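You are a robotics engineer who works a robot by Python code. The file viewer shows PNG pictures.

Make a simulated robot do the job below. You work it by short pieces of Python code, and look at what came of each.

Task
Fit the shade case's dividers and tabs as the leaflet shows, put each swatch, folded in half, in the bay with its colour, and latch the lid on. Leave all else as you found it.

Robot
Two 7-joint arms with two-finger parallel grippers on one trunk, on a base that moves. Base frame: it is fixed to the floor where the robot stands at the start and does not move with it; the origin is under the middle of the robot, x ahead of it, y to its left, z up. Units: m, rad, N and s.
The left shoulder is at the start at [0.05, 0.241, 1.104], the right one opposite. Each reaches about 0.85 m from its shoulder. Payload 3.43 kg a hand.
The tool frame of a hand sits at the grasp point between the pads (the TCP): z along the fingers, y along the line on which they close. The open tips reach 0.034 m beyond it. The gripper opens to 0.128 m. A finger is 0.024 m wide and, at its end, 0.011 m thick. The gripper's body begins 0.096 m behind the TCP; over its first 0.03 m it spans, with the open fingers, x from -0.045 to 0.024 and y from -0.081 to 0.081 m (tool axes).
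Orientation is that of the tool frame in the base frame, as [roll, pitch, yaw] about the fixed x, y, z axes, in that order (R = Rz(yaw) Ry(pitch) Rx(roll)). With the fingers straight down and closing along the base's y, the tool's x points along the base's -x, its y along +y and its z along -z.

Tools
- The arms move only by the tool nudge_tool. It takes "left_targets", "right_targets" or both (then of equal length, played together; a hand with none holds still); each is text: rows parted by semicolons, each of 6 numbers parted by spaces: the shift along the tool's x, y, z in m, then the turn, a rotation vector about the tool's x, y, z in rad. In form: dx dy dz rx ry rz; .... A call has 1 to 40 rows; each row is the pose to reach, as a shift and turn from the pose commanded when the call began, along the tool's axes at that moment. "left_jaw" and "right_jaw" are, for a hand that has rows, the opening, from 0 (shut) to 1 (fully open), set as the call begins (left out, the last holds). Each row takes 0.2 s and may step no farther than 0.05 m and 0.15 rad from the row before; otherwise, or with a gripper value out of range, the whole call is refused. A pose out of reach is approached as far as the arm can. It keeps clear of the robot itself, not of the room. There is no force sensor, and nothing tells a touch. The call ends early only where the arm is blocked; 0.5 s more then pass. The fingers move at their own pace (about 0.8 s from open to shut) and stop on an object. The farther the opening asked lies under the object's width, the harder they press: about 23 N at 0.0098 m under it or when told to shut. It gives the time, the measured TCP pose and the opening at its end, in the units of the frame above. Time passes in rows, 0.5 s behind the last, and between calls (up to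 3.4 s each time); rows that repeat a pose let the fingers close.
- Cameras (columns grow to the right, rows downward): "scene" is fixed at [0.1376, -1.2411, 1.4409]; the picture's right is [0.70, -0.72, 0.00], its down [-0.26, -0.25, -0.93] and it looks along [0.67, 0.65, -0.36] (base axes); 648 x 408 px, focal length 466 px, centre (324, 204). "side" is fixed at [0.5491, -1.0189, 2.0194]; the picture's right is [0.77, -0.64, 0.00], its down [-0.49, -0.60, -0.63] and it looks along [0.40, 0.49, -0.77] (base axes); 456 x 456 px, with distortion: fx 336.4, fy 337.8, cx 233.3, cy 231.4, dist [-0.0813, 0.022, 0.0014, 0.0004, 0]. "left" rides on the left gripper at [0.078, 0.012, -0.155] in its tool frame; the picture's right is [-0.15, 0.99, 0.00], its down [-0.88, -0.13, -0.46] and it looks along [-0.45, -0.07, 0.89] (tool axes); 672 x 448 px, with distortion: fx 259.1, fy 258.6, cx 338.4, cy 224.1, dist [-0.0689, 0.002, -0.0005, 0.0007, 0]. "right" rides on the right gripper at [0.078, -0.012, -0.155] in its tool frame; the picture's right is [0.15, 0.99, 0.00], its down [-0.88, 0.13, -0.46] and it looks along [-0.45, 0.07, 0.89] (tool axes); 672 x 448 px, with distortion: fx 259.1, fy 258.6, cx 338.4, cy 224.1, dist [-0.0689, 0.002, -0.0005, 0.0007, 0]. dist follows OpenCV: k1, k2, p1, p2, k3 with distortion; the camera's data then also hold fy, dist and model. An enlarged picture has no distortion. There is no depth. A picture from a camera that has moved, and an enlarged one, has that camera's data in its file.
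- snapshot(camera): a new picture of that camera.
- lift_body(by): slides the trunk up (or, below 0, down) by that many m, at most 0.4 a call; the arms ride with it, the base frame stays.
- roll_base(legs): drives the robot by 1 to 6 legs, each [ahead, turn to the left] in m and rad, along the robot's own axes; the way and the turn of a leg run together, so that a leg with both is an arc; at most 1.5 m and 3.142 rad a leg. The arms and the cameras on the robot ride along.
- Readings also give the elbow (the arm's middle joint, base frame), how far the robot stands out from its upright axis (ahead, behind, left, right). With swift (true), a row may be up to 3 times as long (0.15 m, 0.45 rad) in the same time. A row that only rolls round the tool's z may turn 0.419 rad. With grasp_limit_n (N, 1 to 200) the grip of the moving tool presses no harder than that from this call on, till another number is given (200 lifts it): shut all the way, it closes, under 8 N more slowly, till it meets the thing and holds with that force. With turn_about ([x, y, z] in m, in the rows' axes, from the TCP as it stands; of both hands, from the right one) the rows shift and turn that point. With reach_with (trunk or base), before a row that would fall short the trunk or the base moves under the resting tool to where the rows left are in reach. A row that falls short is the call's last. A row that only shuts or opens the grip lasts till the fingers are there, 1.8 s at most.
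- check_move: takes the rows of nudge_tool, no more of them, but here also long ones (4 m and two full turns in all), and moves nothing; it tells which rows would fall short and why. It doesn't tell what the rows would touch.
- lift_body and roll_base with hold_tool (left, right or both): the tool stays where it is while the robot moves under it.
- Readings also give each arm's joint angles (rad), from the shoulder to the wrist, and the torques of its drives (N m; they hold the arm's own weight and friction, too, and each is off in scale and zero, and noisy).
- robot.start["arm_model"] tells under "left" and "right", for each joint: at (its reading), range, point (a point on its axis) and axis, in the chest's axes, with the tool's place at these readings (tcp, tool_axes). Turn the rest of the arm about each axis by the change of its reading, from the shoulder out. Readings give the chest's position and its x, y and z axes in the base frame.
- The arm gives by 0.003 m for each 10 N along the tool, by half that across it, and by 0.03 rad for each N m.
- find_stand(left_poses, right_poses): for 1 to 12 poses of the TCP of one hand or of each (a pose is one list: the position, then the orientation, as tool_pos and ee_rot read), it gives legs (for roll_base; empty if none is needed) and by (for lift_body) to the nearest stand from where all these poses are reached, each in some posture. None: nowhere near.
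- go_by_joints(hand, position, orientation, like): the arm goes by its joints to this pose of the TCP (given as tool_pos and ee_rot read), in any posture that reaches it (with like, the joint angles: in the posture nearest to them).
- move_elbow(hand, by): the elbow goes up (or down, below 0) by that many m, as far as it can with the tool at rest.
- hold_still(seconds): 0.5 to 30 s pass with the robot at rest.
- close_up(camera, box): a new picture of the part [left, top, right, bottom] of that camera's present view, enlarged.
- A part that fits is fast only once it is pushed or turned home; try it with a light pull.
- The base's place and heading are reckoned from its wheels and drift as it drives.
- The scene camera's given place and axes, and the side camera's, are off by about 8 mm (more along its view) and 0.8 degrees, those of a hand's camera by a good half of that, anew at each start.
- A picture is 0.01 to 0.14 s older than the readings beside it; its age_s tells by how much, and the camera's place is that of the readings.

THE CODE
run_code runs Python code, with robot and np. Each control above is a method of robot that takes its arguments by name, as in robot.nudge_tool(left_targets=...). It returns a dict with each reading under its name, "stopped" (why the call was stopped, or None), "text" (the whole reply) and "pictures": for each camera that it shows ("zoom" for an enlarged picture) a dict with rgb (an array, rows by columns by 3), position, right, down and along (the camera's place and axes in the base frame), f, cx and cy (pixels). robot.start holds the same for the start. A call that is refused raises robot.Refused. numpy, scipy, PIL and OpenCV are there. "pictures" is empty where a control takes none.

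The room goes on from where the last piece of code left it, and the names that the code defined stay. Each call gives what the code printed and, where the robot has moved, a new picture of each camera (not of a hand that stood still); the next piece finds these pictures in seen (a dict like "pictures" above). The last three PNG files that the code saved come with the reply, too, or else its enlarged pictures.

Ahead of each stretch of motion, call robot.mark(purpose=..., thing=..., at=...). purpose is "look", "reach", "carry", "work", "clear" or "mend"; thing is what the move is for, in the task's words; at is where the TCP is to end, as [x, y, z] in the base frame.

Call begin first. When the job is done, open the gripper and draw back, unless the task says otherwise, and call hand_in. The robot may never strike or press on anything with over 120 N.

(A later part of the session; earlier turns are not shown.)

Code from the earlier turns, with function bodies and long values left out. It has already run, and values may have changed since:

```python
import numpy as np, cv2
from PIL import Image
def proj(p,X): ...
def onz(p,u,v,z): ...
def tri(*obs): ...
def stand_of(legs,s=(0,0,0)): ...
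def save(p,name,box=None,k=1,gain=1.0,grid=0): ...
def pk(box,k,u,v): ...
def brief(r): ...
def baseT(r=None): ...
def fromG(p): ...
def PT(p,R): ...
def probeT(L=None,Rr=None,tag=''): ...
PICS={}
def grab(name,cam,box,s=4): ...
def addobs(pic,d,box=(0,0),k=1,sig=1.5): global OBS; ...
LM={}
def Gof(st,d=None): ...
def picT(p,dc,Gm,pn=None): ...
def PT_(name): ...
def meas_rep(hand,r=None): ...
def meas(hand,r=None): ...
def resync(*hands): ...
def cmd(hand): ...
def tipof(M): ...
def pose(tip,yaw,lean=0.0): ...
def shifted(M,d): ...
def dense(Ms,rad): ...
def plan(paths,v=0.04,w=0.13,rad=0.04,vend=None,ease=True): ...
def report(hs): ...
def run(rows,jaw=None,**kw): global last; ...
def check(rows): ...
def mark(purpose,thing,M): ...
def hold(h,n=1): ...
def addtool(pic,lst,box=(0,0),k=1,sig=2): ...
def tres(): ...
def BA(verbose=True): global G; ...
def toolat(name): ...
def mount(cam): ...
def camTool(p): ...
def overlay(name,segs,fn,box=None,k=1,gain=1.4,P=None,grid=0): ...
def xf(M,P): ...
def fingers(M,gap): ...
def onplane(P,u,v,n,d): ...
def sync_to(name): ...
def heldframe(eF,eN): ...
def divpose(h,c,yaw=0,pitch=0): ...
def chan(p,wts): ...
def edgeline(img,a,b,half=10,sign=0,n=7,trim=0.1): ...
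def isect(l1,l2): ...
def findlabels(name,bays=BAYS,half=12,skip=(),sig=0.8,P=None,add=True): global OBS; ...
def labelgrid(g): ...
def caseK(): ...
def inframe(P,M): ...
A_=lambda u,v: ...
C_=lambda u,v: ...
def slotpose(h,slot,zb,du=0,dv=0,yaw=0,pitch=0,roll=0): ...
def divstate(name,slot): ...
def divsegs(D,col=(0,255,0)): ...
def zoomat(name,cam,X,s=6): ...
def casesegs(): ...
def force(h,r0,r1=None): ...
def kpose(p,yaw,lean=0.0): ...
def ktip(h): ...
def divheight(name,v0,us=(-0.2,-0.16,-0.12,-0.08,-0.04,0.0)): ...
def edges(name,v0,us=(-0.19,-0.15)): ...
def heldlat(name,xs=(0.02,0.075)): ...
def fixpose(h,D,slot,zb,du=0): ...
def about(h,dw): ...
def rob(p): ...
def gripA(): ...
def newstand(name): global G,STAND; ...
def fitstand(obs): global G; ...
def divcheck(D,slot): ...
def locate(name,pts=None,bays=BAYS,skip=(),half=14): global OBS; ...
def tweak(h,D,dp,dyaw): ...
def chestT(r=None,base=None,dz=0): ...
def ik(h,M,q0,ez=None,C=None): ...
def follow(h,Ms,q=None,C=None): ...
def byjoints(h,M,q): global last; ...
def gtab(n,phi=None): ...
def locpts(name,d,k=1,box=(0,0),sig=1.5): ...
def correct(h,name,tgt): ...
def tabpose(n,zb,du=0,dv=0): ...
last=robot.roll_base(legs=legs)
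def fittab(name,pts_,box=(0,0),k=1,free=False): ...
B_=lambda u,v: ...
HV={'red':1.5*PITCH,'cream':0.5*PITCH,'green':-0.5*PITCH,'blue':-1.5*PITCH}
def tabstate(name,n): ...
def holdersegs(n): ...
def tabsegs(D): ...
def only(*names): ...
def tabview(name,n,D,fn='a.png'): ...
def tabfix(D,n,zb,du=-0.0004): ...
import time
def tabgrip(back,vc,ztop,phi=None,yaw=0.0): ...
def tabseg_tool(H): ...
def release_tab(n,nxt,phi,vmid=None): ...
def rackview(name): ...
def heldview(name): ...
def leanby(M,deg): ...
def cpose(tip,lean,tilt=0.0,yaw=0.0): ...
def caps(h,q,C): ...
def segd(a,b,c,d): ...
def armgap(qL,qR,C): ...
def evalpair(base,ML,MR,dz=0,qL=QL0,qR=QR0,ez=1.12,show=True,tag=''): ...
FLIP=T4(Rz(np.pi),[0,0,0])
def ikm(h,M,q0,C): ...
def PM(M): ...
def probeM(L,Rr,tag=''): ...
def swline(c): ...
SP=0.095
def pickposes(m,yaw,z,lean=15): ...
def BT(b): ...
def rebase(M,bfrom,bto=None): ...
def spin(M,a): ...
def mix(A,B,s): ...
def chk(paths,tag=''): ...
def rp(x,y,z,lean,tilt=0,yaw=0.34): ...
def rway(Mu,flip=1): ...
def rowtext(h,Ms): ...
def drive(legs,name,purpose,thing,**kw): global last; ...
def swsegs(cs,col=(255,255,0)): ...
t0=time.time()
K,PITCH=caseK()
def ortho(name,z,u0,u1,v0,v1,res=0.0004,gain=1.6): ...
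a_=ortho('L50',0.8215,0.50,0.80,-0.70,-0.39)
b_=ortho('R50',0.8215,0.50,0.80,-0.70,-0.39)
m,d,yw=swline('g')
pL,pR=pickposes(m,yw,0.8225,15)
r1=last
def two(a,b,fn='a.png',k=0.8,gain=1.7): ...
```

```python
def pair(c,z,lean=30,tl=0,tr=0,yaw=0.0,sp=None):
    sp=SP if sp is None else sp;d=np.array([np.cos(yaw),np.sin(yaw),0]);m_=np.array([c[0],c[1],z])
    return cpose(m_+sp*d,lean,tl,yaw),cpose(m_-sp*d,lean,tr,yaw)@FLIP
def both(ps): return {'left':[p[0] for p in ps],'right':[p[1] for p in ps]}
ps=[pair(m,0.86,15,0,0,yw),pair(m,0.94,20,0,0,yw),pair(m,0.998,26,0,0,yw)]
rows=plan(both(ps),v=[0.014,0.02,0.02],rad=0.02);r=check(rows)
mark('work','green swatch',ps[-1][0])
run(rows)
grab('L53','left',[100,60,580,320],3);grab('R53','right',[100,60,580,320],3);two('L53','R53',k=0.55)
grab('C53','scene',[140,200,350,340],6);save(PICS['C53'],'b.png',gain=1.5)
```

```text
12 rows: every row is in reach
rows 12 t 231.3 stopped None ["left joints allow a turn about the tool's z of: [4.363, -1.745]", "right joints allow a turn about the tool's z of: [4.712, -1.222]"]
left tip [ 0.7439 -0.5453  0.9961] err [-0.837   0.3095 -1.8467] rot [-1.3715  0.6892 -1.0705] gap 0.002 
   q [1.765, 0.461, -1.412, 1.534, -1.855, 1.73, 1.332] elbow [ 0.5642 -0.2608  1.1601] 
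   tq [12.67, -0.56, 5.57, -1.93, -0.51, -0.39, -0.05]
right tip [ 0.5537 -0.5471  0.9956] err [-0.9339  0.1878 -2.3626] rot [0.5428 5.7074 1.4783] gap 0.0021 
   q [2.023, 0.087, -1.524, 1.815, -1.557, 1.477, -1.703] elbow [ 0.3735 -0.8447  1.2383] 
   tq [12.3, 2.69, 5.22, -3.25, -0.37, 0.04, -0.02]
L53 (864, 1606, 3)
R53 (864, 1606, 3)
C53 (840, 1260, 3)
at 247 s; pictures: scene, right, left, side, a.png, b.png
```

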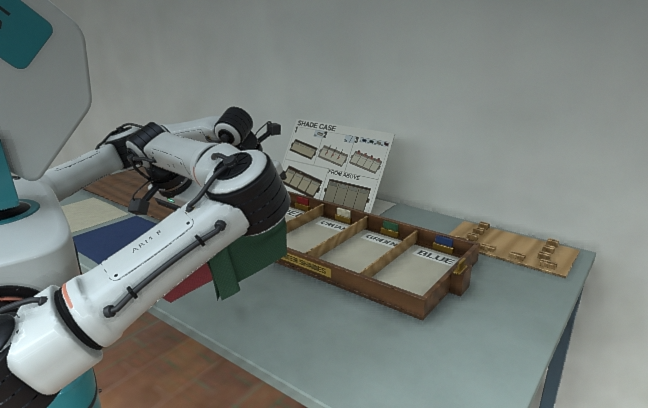

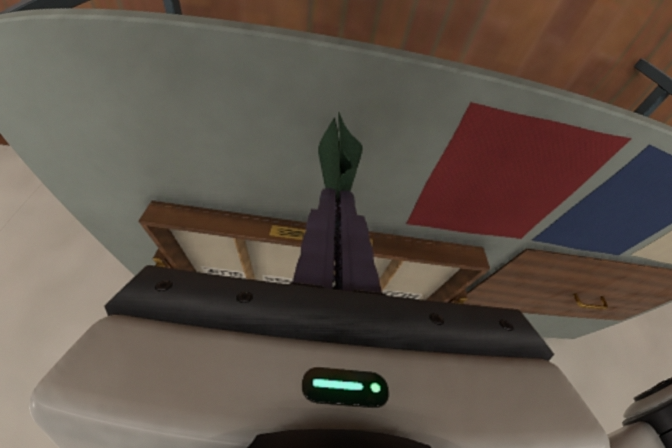

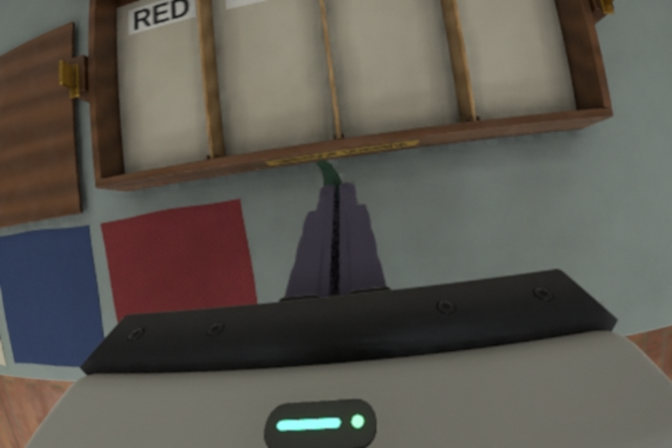

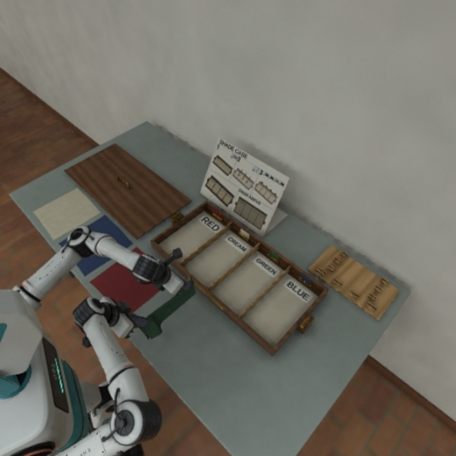

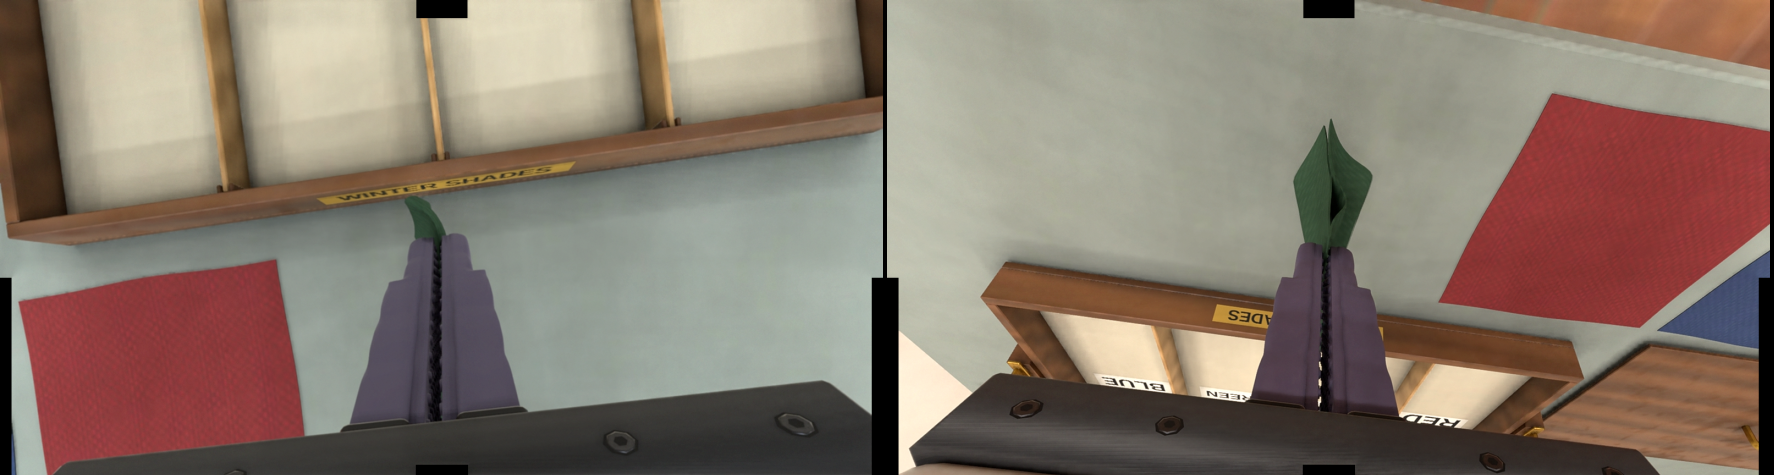

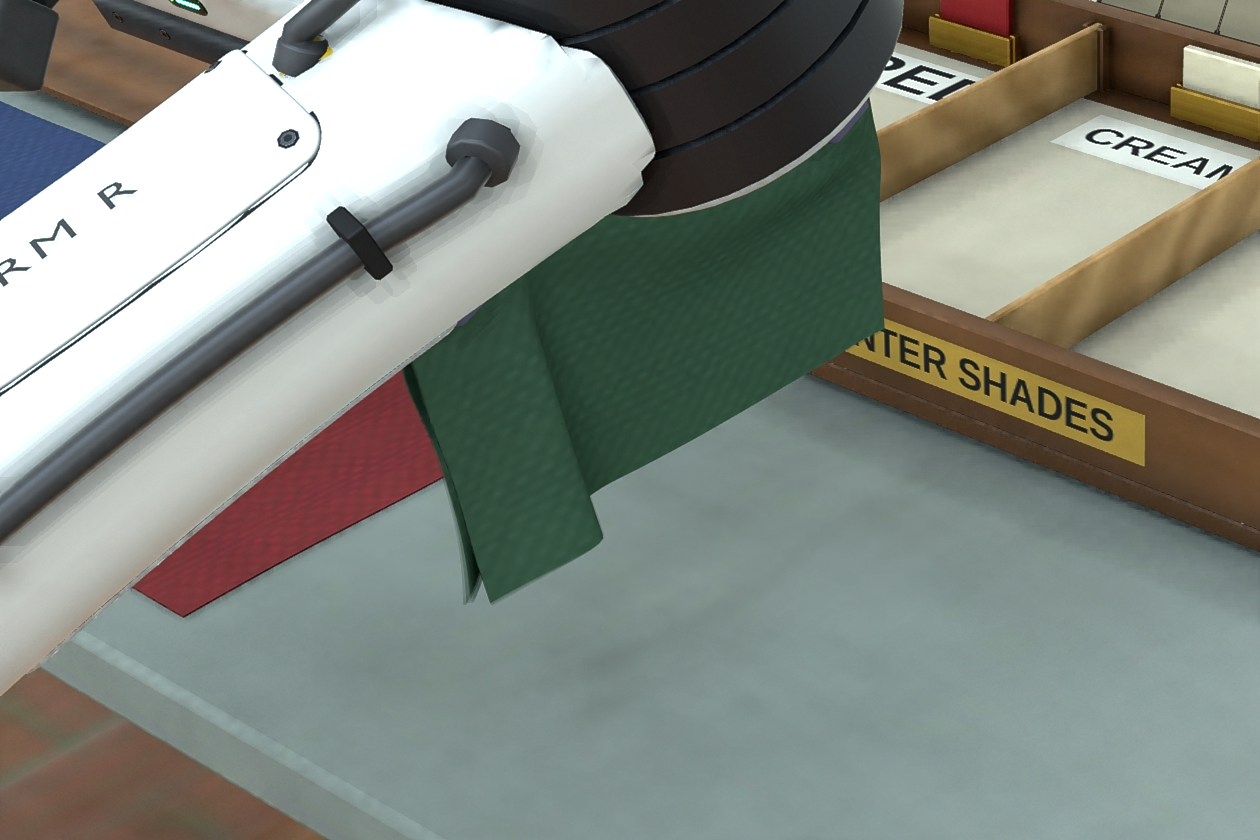

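```python
vb=K[1,3]+HV['green']
qLc=np.array(last['left_joint angles']);qRc=np.array(last['right_joint angles'])
def lay_eval(base,lf,ln,tl,tr,vb_,un=0.872,path=((-0.085,0.985),(0.05,0.84)),ezL=1.15,ezR=1.2):
    C=chestT(base=base);w=[]
    for dv,z in path:
        a,ea,e1=ik('left',cpose([un+2*SP,vb_+dv,z],lf,tl),qLc,ezL+(z-0.985)*0.4,C);b,eb,e2=ik('right',cpose([un,vb_+dv,z],ln,tr)@FLIP,qRc,ezR+(z-0.985)*0.4,C)
        w.append((max(e1,e2),armgap(a,b,C)[0],a[1],a[3],b[1],b[3],max(abs(a[5]),abs(b[5]))))
    w=np.array(w)
    print(np.round([base[0],base[1]-vb_,base[2]],3),lf,ln,tl,tr,'err %.1f gap %.3f  Lq2 %.2f Lq4 %.2f  Rq2 %.2f Rq4 %.2f q6 %.2f'%(w[:,0].max(),w[:,1].min(),w[:,2].min(),w[:,3].min(),w[:,4].min(),w[:,5].min(),w[:,6].max()))
for ub,hd,dvb in [(0.315,-0.314,0.065),(0.315,-0.314,0.025),(0.315,-0.314,0.0),(0.30,-0.42,0.04)]:
    for lf,ln,tl,tr in [(20,15,20,-15),(24,15,20,-15),(20,15,28,-20)]:
        lay_eval((ub,vb+dvb,hd),lf,ln,tl,tr,vb)
```

```text
[ 0.315  0.065 -0.314] 20 15 20 -15 err 0.9 gap 0.066  Lq2 -0.10 Lq4 0.13  Rq2 -0.10 Rq4 1.11 q6 1.31
[ 0.315  0.065 -0.314] 24 15 20 -15 err 0.0 gap 0.064  Lq2 0.09 Lq4 0.56  Rq2 -0.10 Rq4 1.11 q6 1.31
[ 0.315  0.065 -0.314] 20 15 28 -20 err 0.0 gap 0.090  Lq2 0.17 Lq4 0.58  Rq2 -0.04 Rq4 1.15 q6 1.24
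[ 0.315  0.025 -0.314] 20 15 20 -15 err 0.0 gap 0.076  Lq2 0.18 Lq4 0.59  Rq2 -0.21 Rq4 1.02 q6 1.34
[ 0.315  0.025 -0.314] 24 15 20 -15 err 0.0 gap 0.064  Lq2 0.26 Lq4 0.78  Rq2 -0.21 Rq4 1.02 q6 1.31
[ 0.315  0.025 -0.314] 20 15 28 -20 err 0.0 gap 0.090  Lq2 0.32 Lq4 0.77  Rq2 -0.15 Rq4 1.07 q6 1.23
[ 0.315  0.    -0.314] 20 15 20 -15 err 0.0 gap 0.077  Lq2 0.28 Lq4 0.71  Rq2 -0.30 Rq4 0.94 q6 1.34
[ 0.315  0.    -0.314] 24 15 20 -15 err 0.0 gap 0.064  Lq2 0.35 Lq4 0.87  Rq2 -0.30 Rq4 0.94 q6 1.31
[ 0.315  0.    -0.314] 20 15 28 -20 err 0.0 gap 0.090  Lq2 0.41 Lq4 0.85  Rq2 -0.23 Rq4 1.01 q6 1.23
[ 0.3   0.04 -0.42] 20 15 20 -15 err 0.0 gap 0.079  Lq2 0.32 Lq4 0.67  Rq2 -0.40 Rq4 0.73 q6 1.34
[ 0.3   0.04 -0.42] 24 15 20 -15 err 0.0 gap 0.064  Lq2 0.39 Lq4 0.84  Rq2 -0.40 Rq4 0.73 q6 1.32
[ 0.3   0.04 -0.42] 20 15 28 -20 err 0.0 gap 0.090  Lq2 0.45 Lq4 0.83  Rq2 -0.35 Rq4 0.79 q6 1.26
at 247 s; pictures: none, as the robot has not moved
```

```python
PICS['C53']['stand']='S0';PICS['C52']['stand']='S0'
for a,b in [((1326-887,125),(490,602)),((1331-887,118),(467,602))]:
    print(tri((PT_('R53'),*pk((0,0),0.55,*a)),(PT_('C53'),*b)))
# corners after the pinch
for nm,k_,pts_ in [('L52',0.7,[(123,211),(723,117),(403,155)]),('R52',0.7,[(985-856,137),(1571-856,223),(1286-856,203)])]:
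    print(nm,[np.round(onz(PT_(nm),*pk((0,0),k_,*p_),0.822),4) for p_ in pts_])
for dvb in (0.02,0.04):
    for lf,ln,tl,tr in [(20,15,18,-5),(20,15,22,0),(18,12,22,-8)]:
        lay_eval((0.317,vb+dvb,-0.314),lf,ln,tl,tr,vb)
```

```text
(array([ 0.548 , -0.5531,  0.8806]), [0.0012, 0.0012])
(array([ 0.5403, -0.5506,  0.8839]), [0.0007, 0.0007])
L52 [array([ 0.7704, -0.4349,  0.822 ]), array([ 0.7751, -0.6526,  0.822 ]), array([ 0.7769, -0.5415,  0.822 ])]
R52 [array([ 0.5254, -0.6514,  0.822 ]), array([ 0.521 , -0.4393,  0.822 ]), array([ 0.5321, -0.5444,  0.822 ])]
[ 0.317  0.02  -0.314] 20 15 18 -5 err 0.0 gap 0.052  Lq2 0.17 Lq4 0.59  Rq2 -0.37 Rq4 0.86 q6 1.45
[ 0.317  0.02  -0.314] 20 15 22 0 err 4.5 gap 0.056  Lq2 0.25 Lq4 0.69  Rq2 -0.40 Rq4 0.82 q6 1.52
[ 0.317  0.02  -0.314] 18 12 22 -8 err 0.0 gap 0.067  Lq2 0.20 Lq4 0.58  Rq2 -0.37 Rq4 0.80 q6 1.46
[ 0.317  0.04  -0.314] 20 15 18 -5 err 0.0 gap 0.048  Lq2 0.06 Lq4 0.44  Rq2 -0.30 Rq4 0.94 q6 1.45
[ 0.317  0.04  -0.314] 20 15 22 0 err 0.0 gap 0.055  Lq2 0.17 Lq4 0.58  Rq2 -0.38 Rq4 0.85 q6 1.52
[ 0.317  0.04  -0.314] 18 12 22 -8 err 0.0 gap 0.064  Lq2 0.10 Lq4 0.45  Rq2 -0.30 Rq4 0.88 q6 1.46
at 247 s; pictures: none, as the robot has not moved
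```

```python
def lpose(n,dv,z,tl,tr,lf,ln,un=None):
    un=UNK if un is None else un
    return K@cpose([un+2*SP,HV[n]+dv,z],lf,tl),K@cpose([un,HV[n]+dv,z],ln,tr)@FLIP
UNK=-0.262+0.048
print(xf(K,[UNK,0,0]))
legs=[[0.102,-0.326],[0.102,0.326]];b2=np.array(stand_of(legs,baseT()));print(b2,b2[1]-vb)
pre=lpose('green',-0.078,0.170,22,0,20,15)
pre0=[rebase(M,b2) for M in pre]
path=[(-0.074,0.135,22,0),(-0.066,0.112,21,-1),(-0.05,0.100,20,-2),(-0.02,0.075,17,-5),(0.015,0.042,13,-9),(0.035,0.02,11,-11),(0.045,0.011,10,-12)]
rows=plan(both([pre0]),v=0.025,w=0.06)
chk({h:rows[h]+[rebase(lpose('green',*p,20,15)[i],b2) for p in path] for i,h in enumerate(['left','right'])})
print(len(rows['left']),tipof(pre0[0]),tipof(pre0[1]))
save(PICS['S20'],'a.png',k=0.1)
```

```text
[[ 0.8747 -0.5447  0.8332]]
[ 0.3178 -0.5987 -0.312 ] 0.03013154685735142
 every row is in reach
9 [ 0.8848 -0.6141  1.0032] [ 0.6948 -0.615   1.0032]
at 250 s; pictures: scene, side, a.png
```

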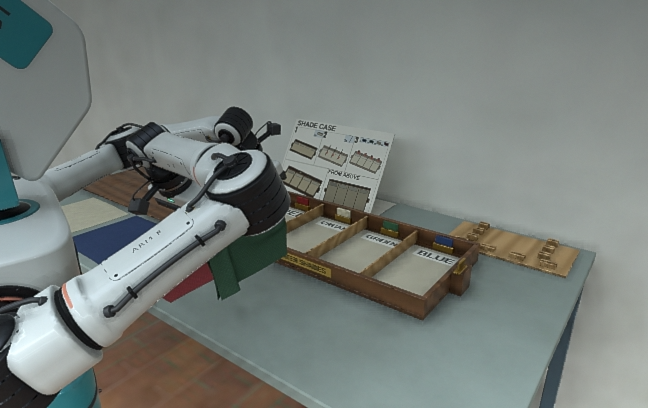

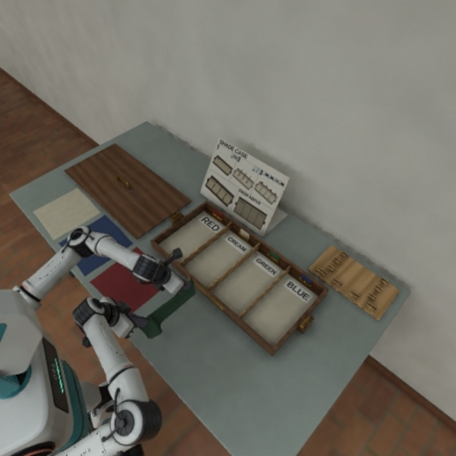

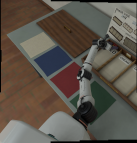

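```python
mark('carry','green swatch',pre[0])
run(rows)
drive(legs,'G1','carry','green swatch')
grab('L54','left',[0,20,672,300],4);grab('R54','right',[100,60,580,320],3)
save(PICS['L54'],'a.png',k=0.45,gain=1.5);save(PICS['R54'],'b.png',k=0.7,gain=1.5)
```

```text
rows 9 t 251.8 stopped None ["left joints allow a turn about the tool's z of: [3.665, -2.094]", "right joints allow a turn about the tool's z of: [5.411, -0.524]"]
left tip [ 0.8827 -0.6131  1.0008] err [-2.0892  1.0628 -2.4475] rot [-3.3459  0.1253  0.7285] gap 0.002 
   q [1.702, 0.202, -1.251, 0.627, -1.738, 1.363, 0.798] elbow [ 0.5619 -0.3406  1.1463] 
   tq [16.18, -0.36, 3.08, 0.57, -0.04, -0.94, 0.02]
right tip [ 0.6929 -0.6133  1.0014] err [-2.0544  1.7367 -1.8822] rot [-2.4138 -4.2966  0.2737] gap 0.0021 
   q [1.904, -0.045, -1.555, 1.018, -1.47, 1.553, -2.381] elbow [ 0.3993 -0.8058  1.2032] 
   tq [15.29, 2.55, 4.59, -1.33, -0.19, -0.18, 0.05]
t 254.8 None []
aimed [ 0.318 -0.599 -0.312] odometry [ 0.319 -0.597 -0.322]
left tip [ 1.0613 -0.71    0.9999] err [0. 0. 0.] rot [0. 0. 0.] gap 0.002 
   q [1.7, 0.208, -1.253, 0.635, -1.74, 1.361, 0.801] elbow [ 0.7421 -0.4378  1.1478] 
   tq [16.09, -0.59, 3.65, 0.16, 0.11, -0.83, -0.02]
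right tip [ 0.8729 -0.7108  1.0021] err [0. 0. 0.] rot [0. 0. 0.] gap 0.0021 
   q [1.904, -0.047, -1.553, 1.012, -1.468, 1.555, -2.384] elbow [ 0.5752 -0.9021  1.2052] 
   tq [15.04, 1.85, 3.99, -2.43, -0.11, -0.02, -0.12]
L54 (1518, 3560, 3)
R54 (864, 1606, 3)
at 257 s; pictures: scene, right, left, side, a.png, b.png
```

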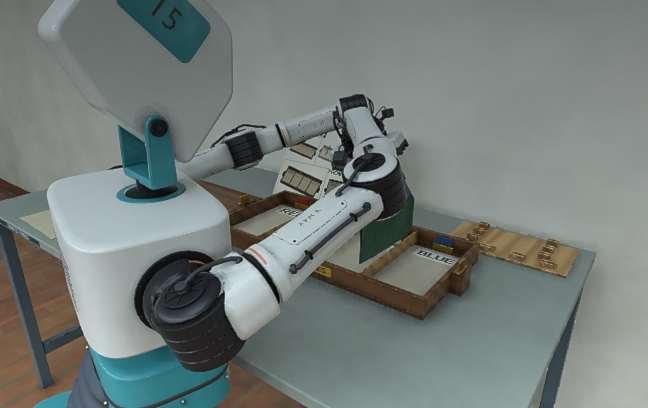

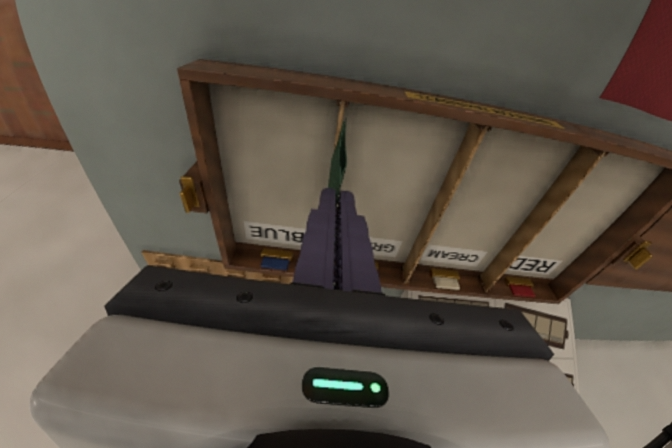

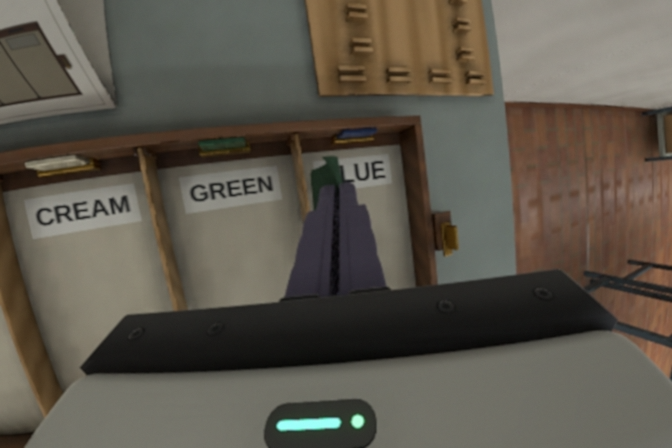

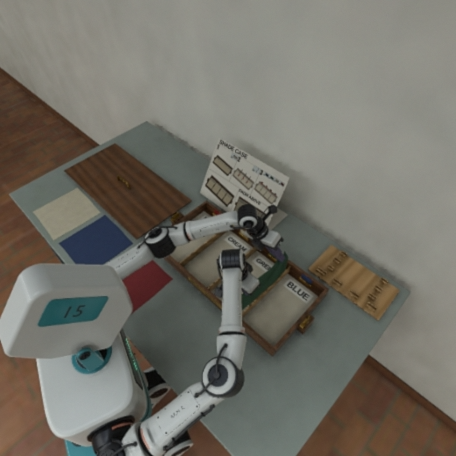

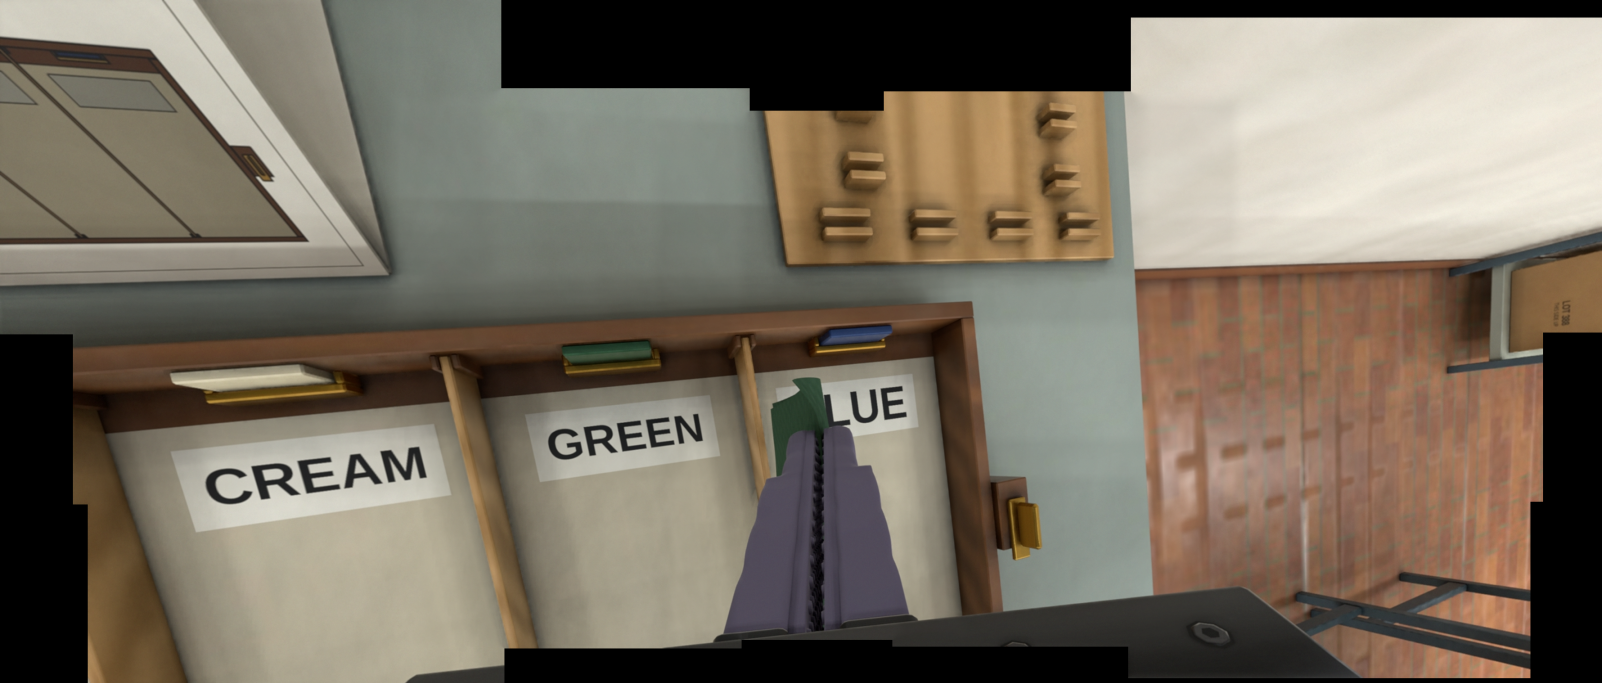

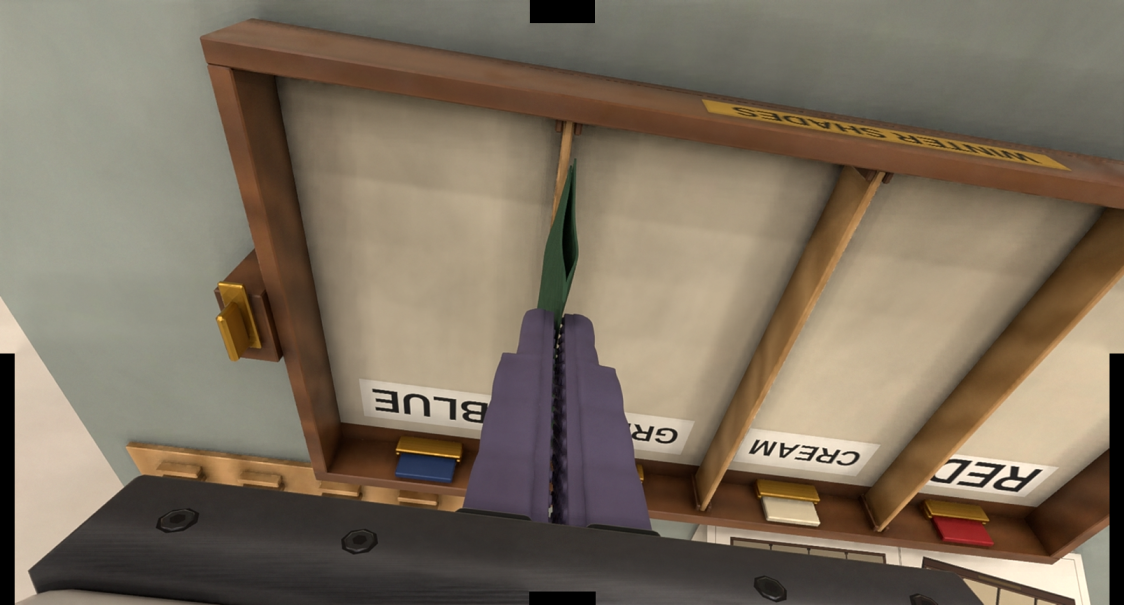

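```python
def standfrom(obs):
    """obs: [(picture name, k, {landmark:(x,y) in the shown picture})]"""
    fitstand([(PICS[n],PICS[n]['cam'],{l:np.array(pk((0,0),k_,*uv)) for l,uv in d_.items()}) for n,k_,d_ in obs])
standfrom([('L54',0.45,{'CREAM BL':(171,451),'CREAM BR':(434,425),'CREAM FL':(196,532),'CREAM FR':(451,494),'GREEN BL':(526,415),'GREEN BR':(711,396),'GREEN FL':(539,481),'GREEN FR':(720,455),'BLUE BR':(912,375),'BLUE FR':(918,428)}),
           ('R54',0.7,{'BLUE FR':(359,379),'BLUE BR':(365,415),'CREAM FR':(751,430),'CREAM FL':(880,445),'RED FL':(1058,466)})])
def bayseg(n,z=0.037):
    return [(xf(K,[[-0.262,HV[n]+s*PITCH/2,z],[0.0554,HV[n]+s*PITCH/2,z]]),(255,0,255)) for s in(-1,1)]+[(xf(K,[[-0.262,-0.339,0.043],[-0.262,0.339,0.043],[0.0554,0.339,0.043],[0.0554,-0.339,0.043],[-0.262,-0.339,0.043]]),(255,255,0))]
overlay('R54',bayseg('green'),'b.png',k=0.7,gain=1.5);overlay('L54',bayseg('green'),'a.png',k=0.4,gain=1.5)
print(ktip('left')-[0,HV['green'],0],ktip('right')-[0,HV['green'],0])
```

```text
stand [ 0.0098 -0.0055 -0.0362] res px [-0.6 -0.1  0.  -0.8 -0.3 -0.   0.2  0.5 -0.5 -0.5 -0.4 -0.5  0.5  0.6  0.3  0.6  0.5 -0.5  0.5 -0.3 -0.8 -0.8 -1.  -0.1 -0.3 -0.9  0.5 -0.   0.9  0.9] base [ 0.3196 -0.597  -0.3247]
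[-0.0283 -0.0826  0.1667] [-0.2167 -0.082   0.1688]
at 257 s; pictures: b.png, a.png
```

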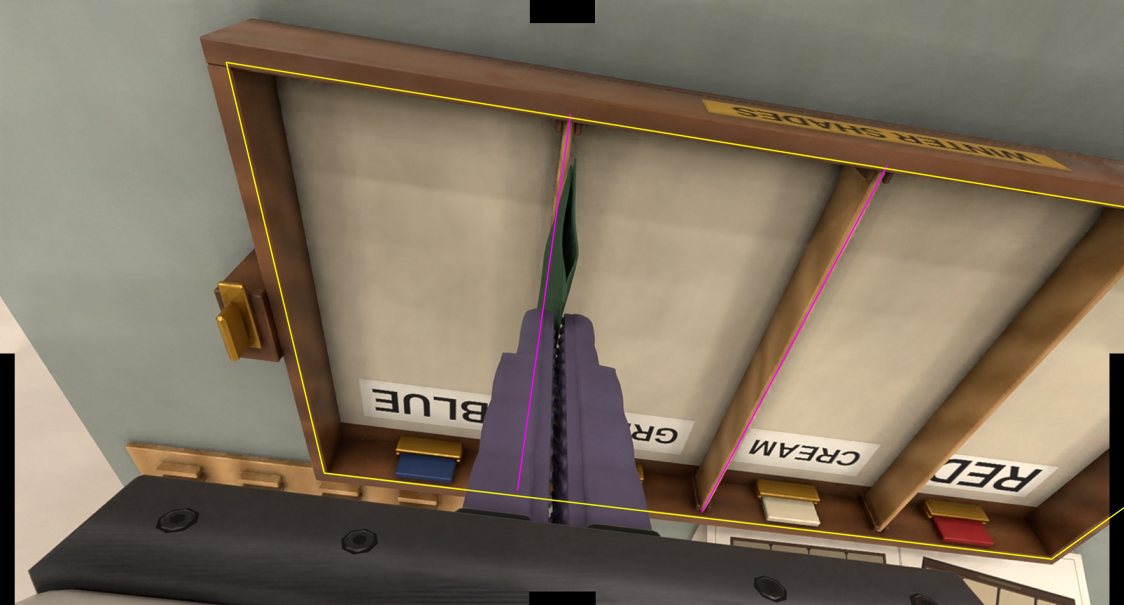

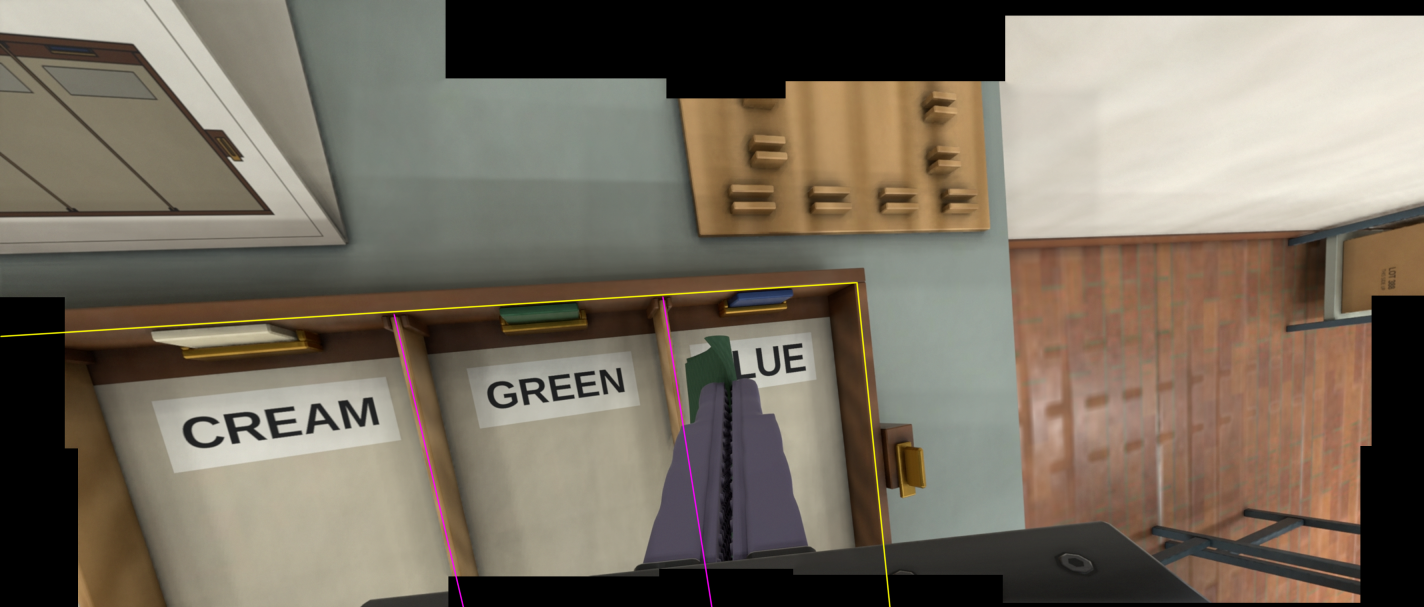

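```python
path=[(-0.069,0.150,22,0),(-0.064,0.114,21,-1),(-0.047,0.100,20,-2),(-0.02,0.075,17,-5),(0.015,0.042,13,-9),(0.035,0.02,11,-11),(0.045,0.011,10,-12)]
ps=[lpose('green',*p,20,15) for p in path]
r=check(plan(both(ps),v=0.014,w=0.06,rad=0.012))
if 'every row' in r['text']:
    mark('carry','green swatch',ps[-1][0])
    run(plan(both(ps[:4]),v=0.014,w=0.06,rad=0.012))
    grab('L55','left',[150,80,530,300],3);grab('R55','right',[150,60,530,280],3);two('L55','R55',k=0.7)
    grab('C55','scene',[320,190,450,300],6);save(PICS['C55'],'b.png',gain=1.5)
```

```text
17 rows: every row is in reach
rows 11 t 260.0 stopped None ["left joints allow a turn about the tool's z of: [3.84, -2.094]", "right joints allow a turn about the tool's z of: [5.236, -0.698]"]
left tip [ 1.065  -0.6503  0.9092] err [-0.1011 -1.239   0.9017] rot [-3.0985  1.8827 -5.3365] gap 0.002 
   q [1.548, 0.401, -1.314, 0.892, -1.796, 1.297, 0.848] elbow [ 0.753  -0.3778  1.1039] 
   tq [16.6, -0.65, 4.4, 0.2, -0.06, -0.68, -0.04]
right tip [ 0.8754 -0.6492  0.9083] err [0.1591 0.538  0.0387] rot [ 2.1447 -2.261   0.1991] gap 0.0021 
   q [1.738, -0.113, -1.606, 1.056, -1.539, 1.365, -2.272] elbow [ 0.5918 -0.8846  1.1527] 
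   tq [15.33, 1.42, 4.96, -1.03, -0.01, -0.23, 0.03]
L55 (702, 1223, 3)
R55 (707, 1239, 3)
C55 (660, 780, 3)
at 260 s; pictures: scene, right, left, side, a.png, b.png
```

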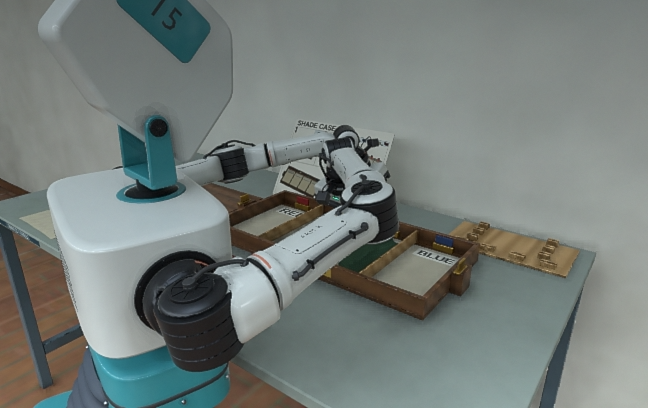

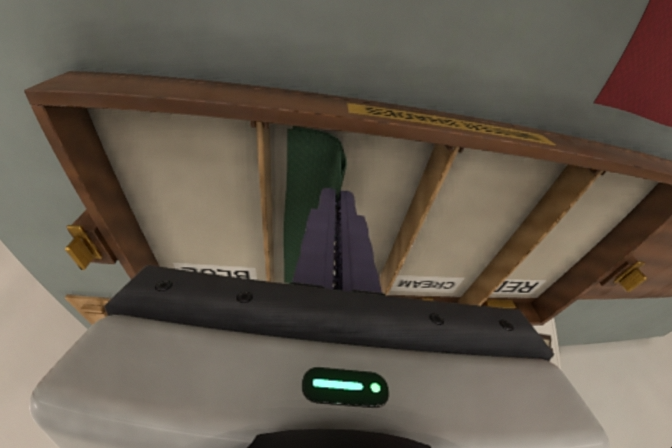

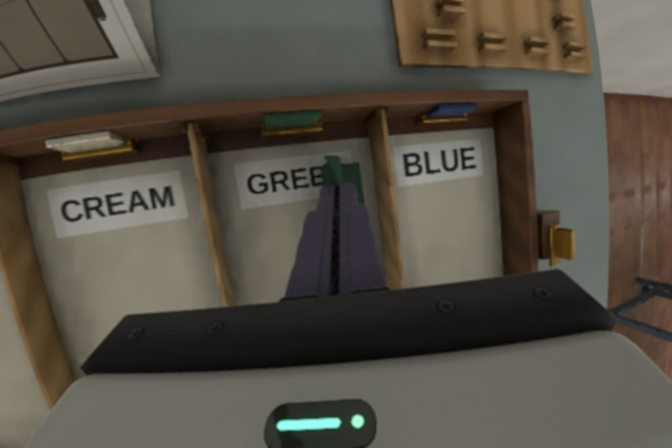

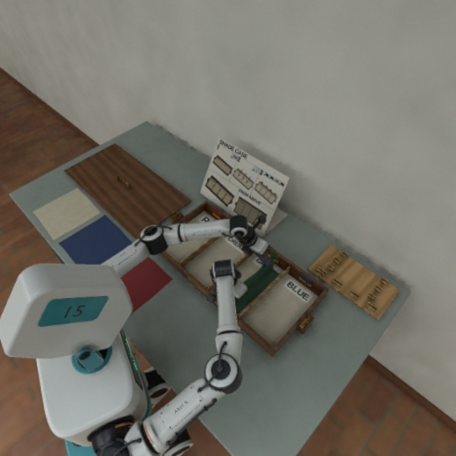

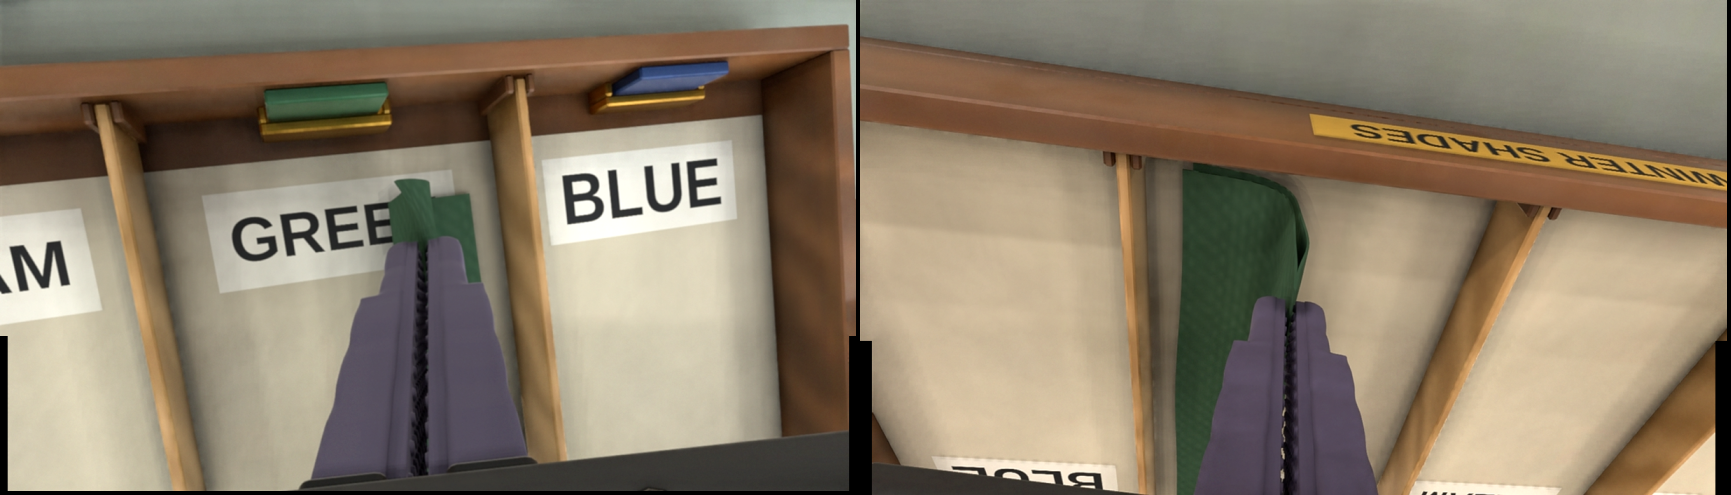

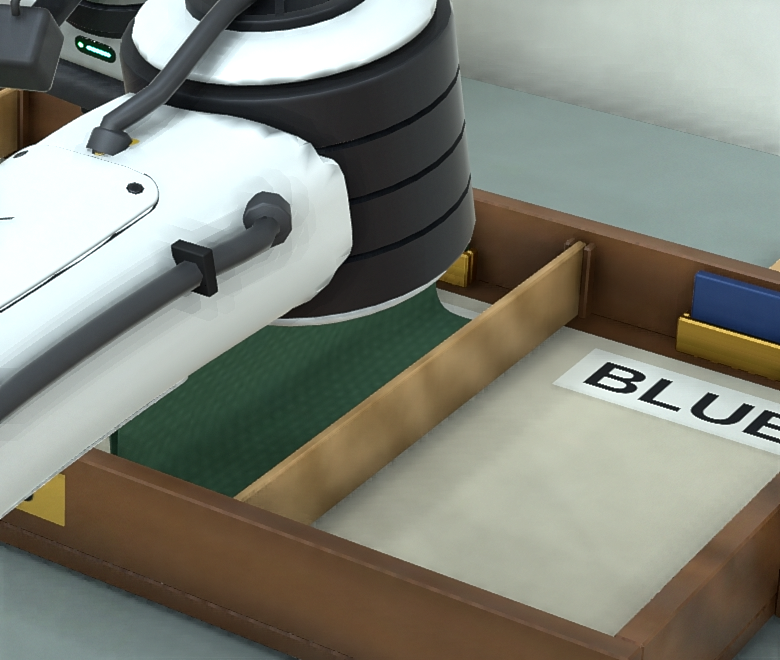

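```python
run(plan(both(ps[4:]),v=0.014,w=0.06,rad=0.012))
grab('L56','left',[150,80,530,300],3);grab('R56','right',[150,60,530,280],3);two('L56','R56',k=0.7)
```

```text
rows 9 t 262.3 stopped None ["left joints allow a turn about the tool's z of: [3.84, -2.269]", "right joints allow a turn about the tool's z of: [5.236, -0.698]"]
left tip [ 1.064  -0.5848  0.8457] err [-0.8417 -0.9846  1.4911] rot [ 4.5624  0.8449 -1.8006] gap 0.002 
   q [1.466, 0.518, -1.379, 1.002, -1.861, 1.276, 0.84] elbow [ 0.748  -0.3414  1.0778] 
   tq [15.4, -0.27, 4.61, -0.42, -0.17, -0.64, -0.04]
right tip [ 0.8728 -0.5846  0.8443] err [-2.1174  0.188   0.0314] rot [-0.1131 -2.0483  0.9135] gap 0.0021 
   q [1.602, -0.206, -1.635, 1.004, -1.587, 1.201, -2.217] elbow [ 0.5987 -0.8587  1.1096] 
   tq [14.59, 0.54, 4.39, 0.28, 0.1, -0.17, 0.01]
L56 (702, 1223, 3)
R56 (707, 1239, 3)
at 262 s; pictures: scene, right, left, side, a.png
```

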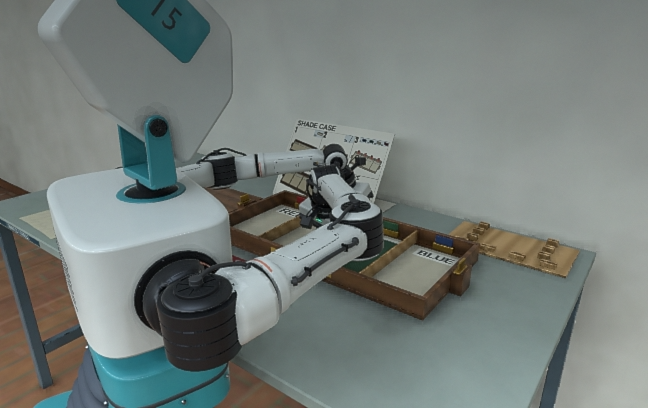

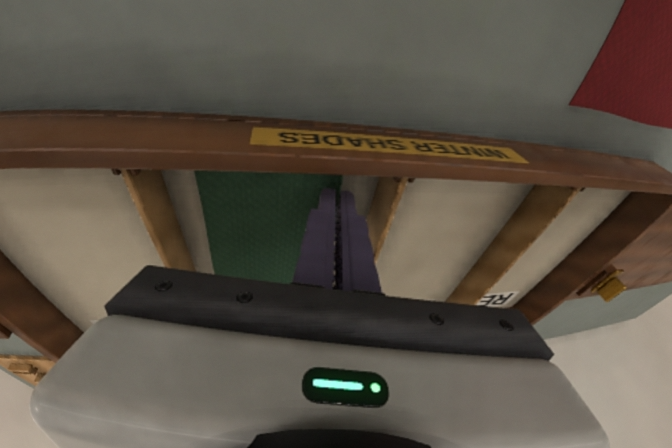

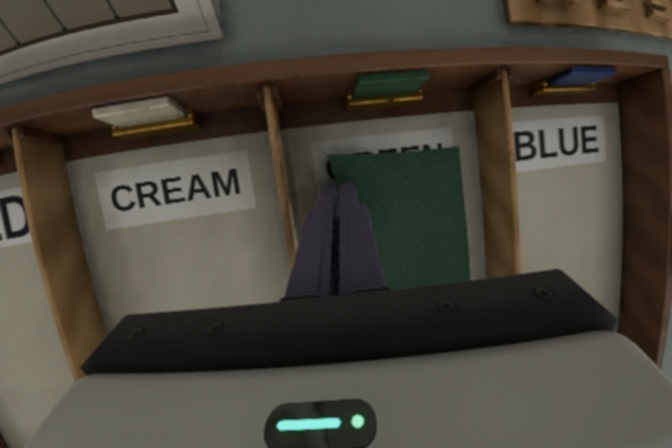

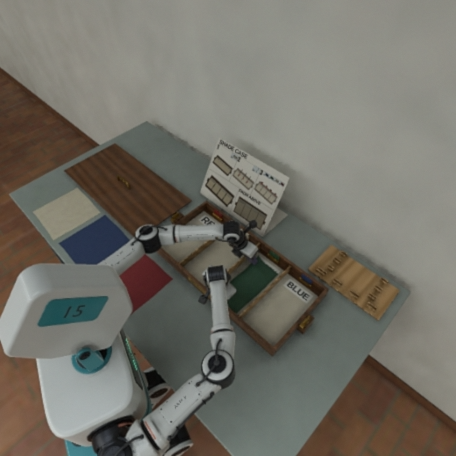

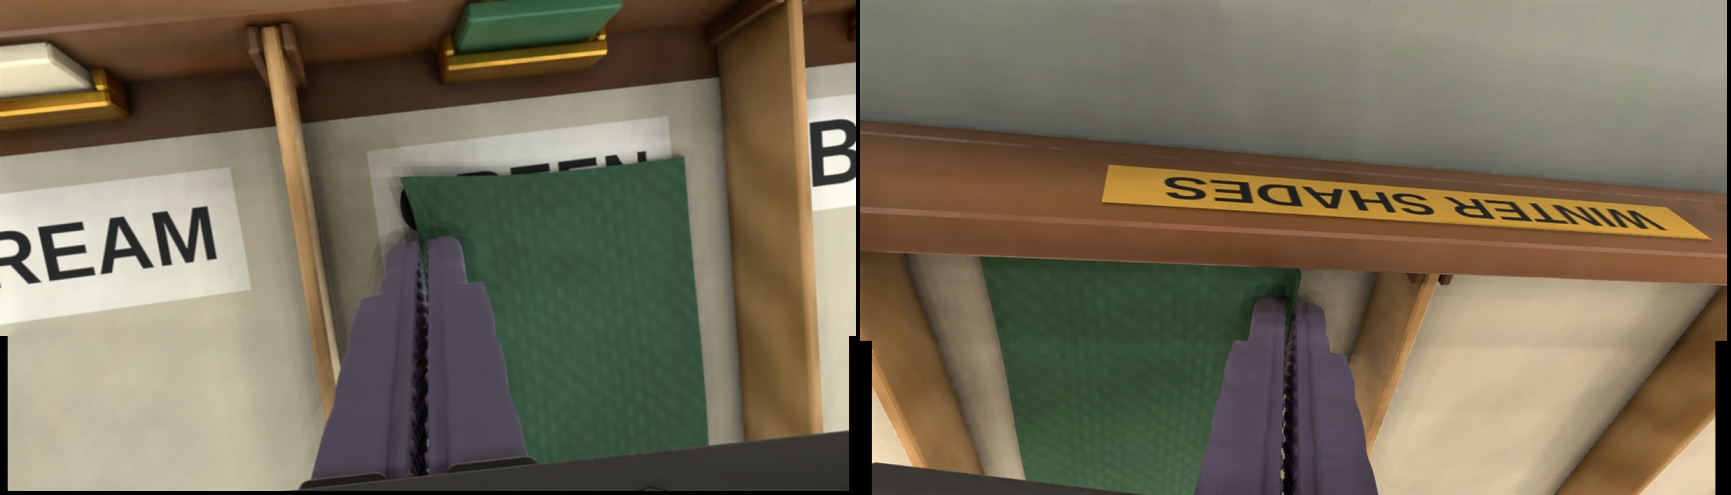

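```python
def letgo(n):
    up=[lpose(n,0.049,0.03,10,-10,20,15),lpose(n,0.049,0.085,5,-5,20,15)]
    mark('clear',n+' swatch',up[-1][0])
    run(hold(['left','right']),jaw=0.016)
    run(plan(both(up),v=[0.01,0.022],rad=0.008))
letgo('green')
grab('L57','left',[150,60,530,300],3);grab('R57','right',[130,60,510,290],3);two('L57','R57',k=0.7)
grab('S57','side',[210,235,300,325],6);save(PICS['S57'],'b.png',gain=1.5,k=1.5)
```

```text
rows 1 t 262.8 stopped None ["left joints allow a turn about the tool's z of: [3.84, -2.269]", "right joints allow a turn about the tool's z of: [5.236, -0.698]"]
left tip [ 1.064  -0.5848  0.8455] err [-0.8266 -0.8858  1.2911] rot [ 2.6831  0.7206 -2.4737] gap 0.0161 
   q [1.466, 0.518, -1.379, 1.002, -1.861, 1.276, 0.84] elbow [ 0.748  -0.3414  1.0778] 
   tq [15.73, -0.85, 4.83, -0.04, -0.14, -0.6, 0.0]
right tip [ 0.875  -0.5845  0.8419] err [ 0.0341  0.365  -2.3686] rot [-2.045  -1.9506  0.4052] gap 0.0162 
   q [1.6, -0.204, -1.635, 1.002, -1.588, 1.201, -2.218] elbow [ 0.5999 -0.858   1.11  ] 
   tq [15.21, 0.97, 5.2, -0.79, -0.04, -0.25, 0.12]
rows 7 t 264.5 stopped None ["right hand out of reach, approached as far as the arm can: row 6 (row 6: the arm would meet the robot's body; short by 0.009 m and 0.017 rad)", "left joints allow a turn about the tool's z of: [3.84, -2.269]", "right joints allow a turn about the tool's z of: [3.665, -0.698]"]
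left tip [ 1.0638 -0.5798  0.9128] err [-1.1351  0.4547 -5.4727] rot [-8.1767 -1.6213 -2.0293] gap 0.0161 
   q [1.599, 0.464, -1.382, 0.942, -1.854, 1.436, 0.806] elbow [ 0.7481 -0.3591  1.1152] 
   tq [16.16, -1.54, 4.37, -0.3, -0.17, -0.69, -0.07]
right tip [ 0.8748 -0.5807  0.903 ] err [  0.0414  -0.5149 -15.2613] rot [20.6087  2.3296 -0.9328] gap 0.0162 
   q [1.726, -0.309, -1.595, 0.873, -1.538, 1.36, -2.258] elbow [ 0.5963 -0.8242  1.1441] 
   tq [14.11, 2.61, 3.85, -0.62, -0.17, -0.26, 0.08]
L57 (770, 1239, 3)
R57 (748, 1241, 3)
S57 (543, 544, 3)
at 264 s; pictures: scene, right, left, side, a.png, b.png
```

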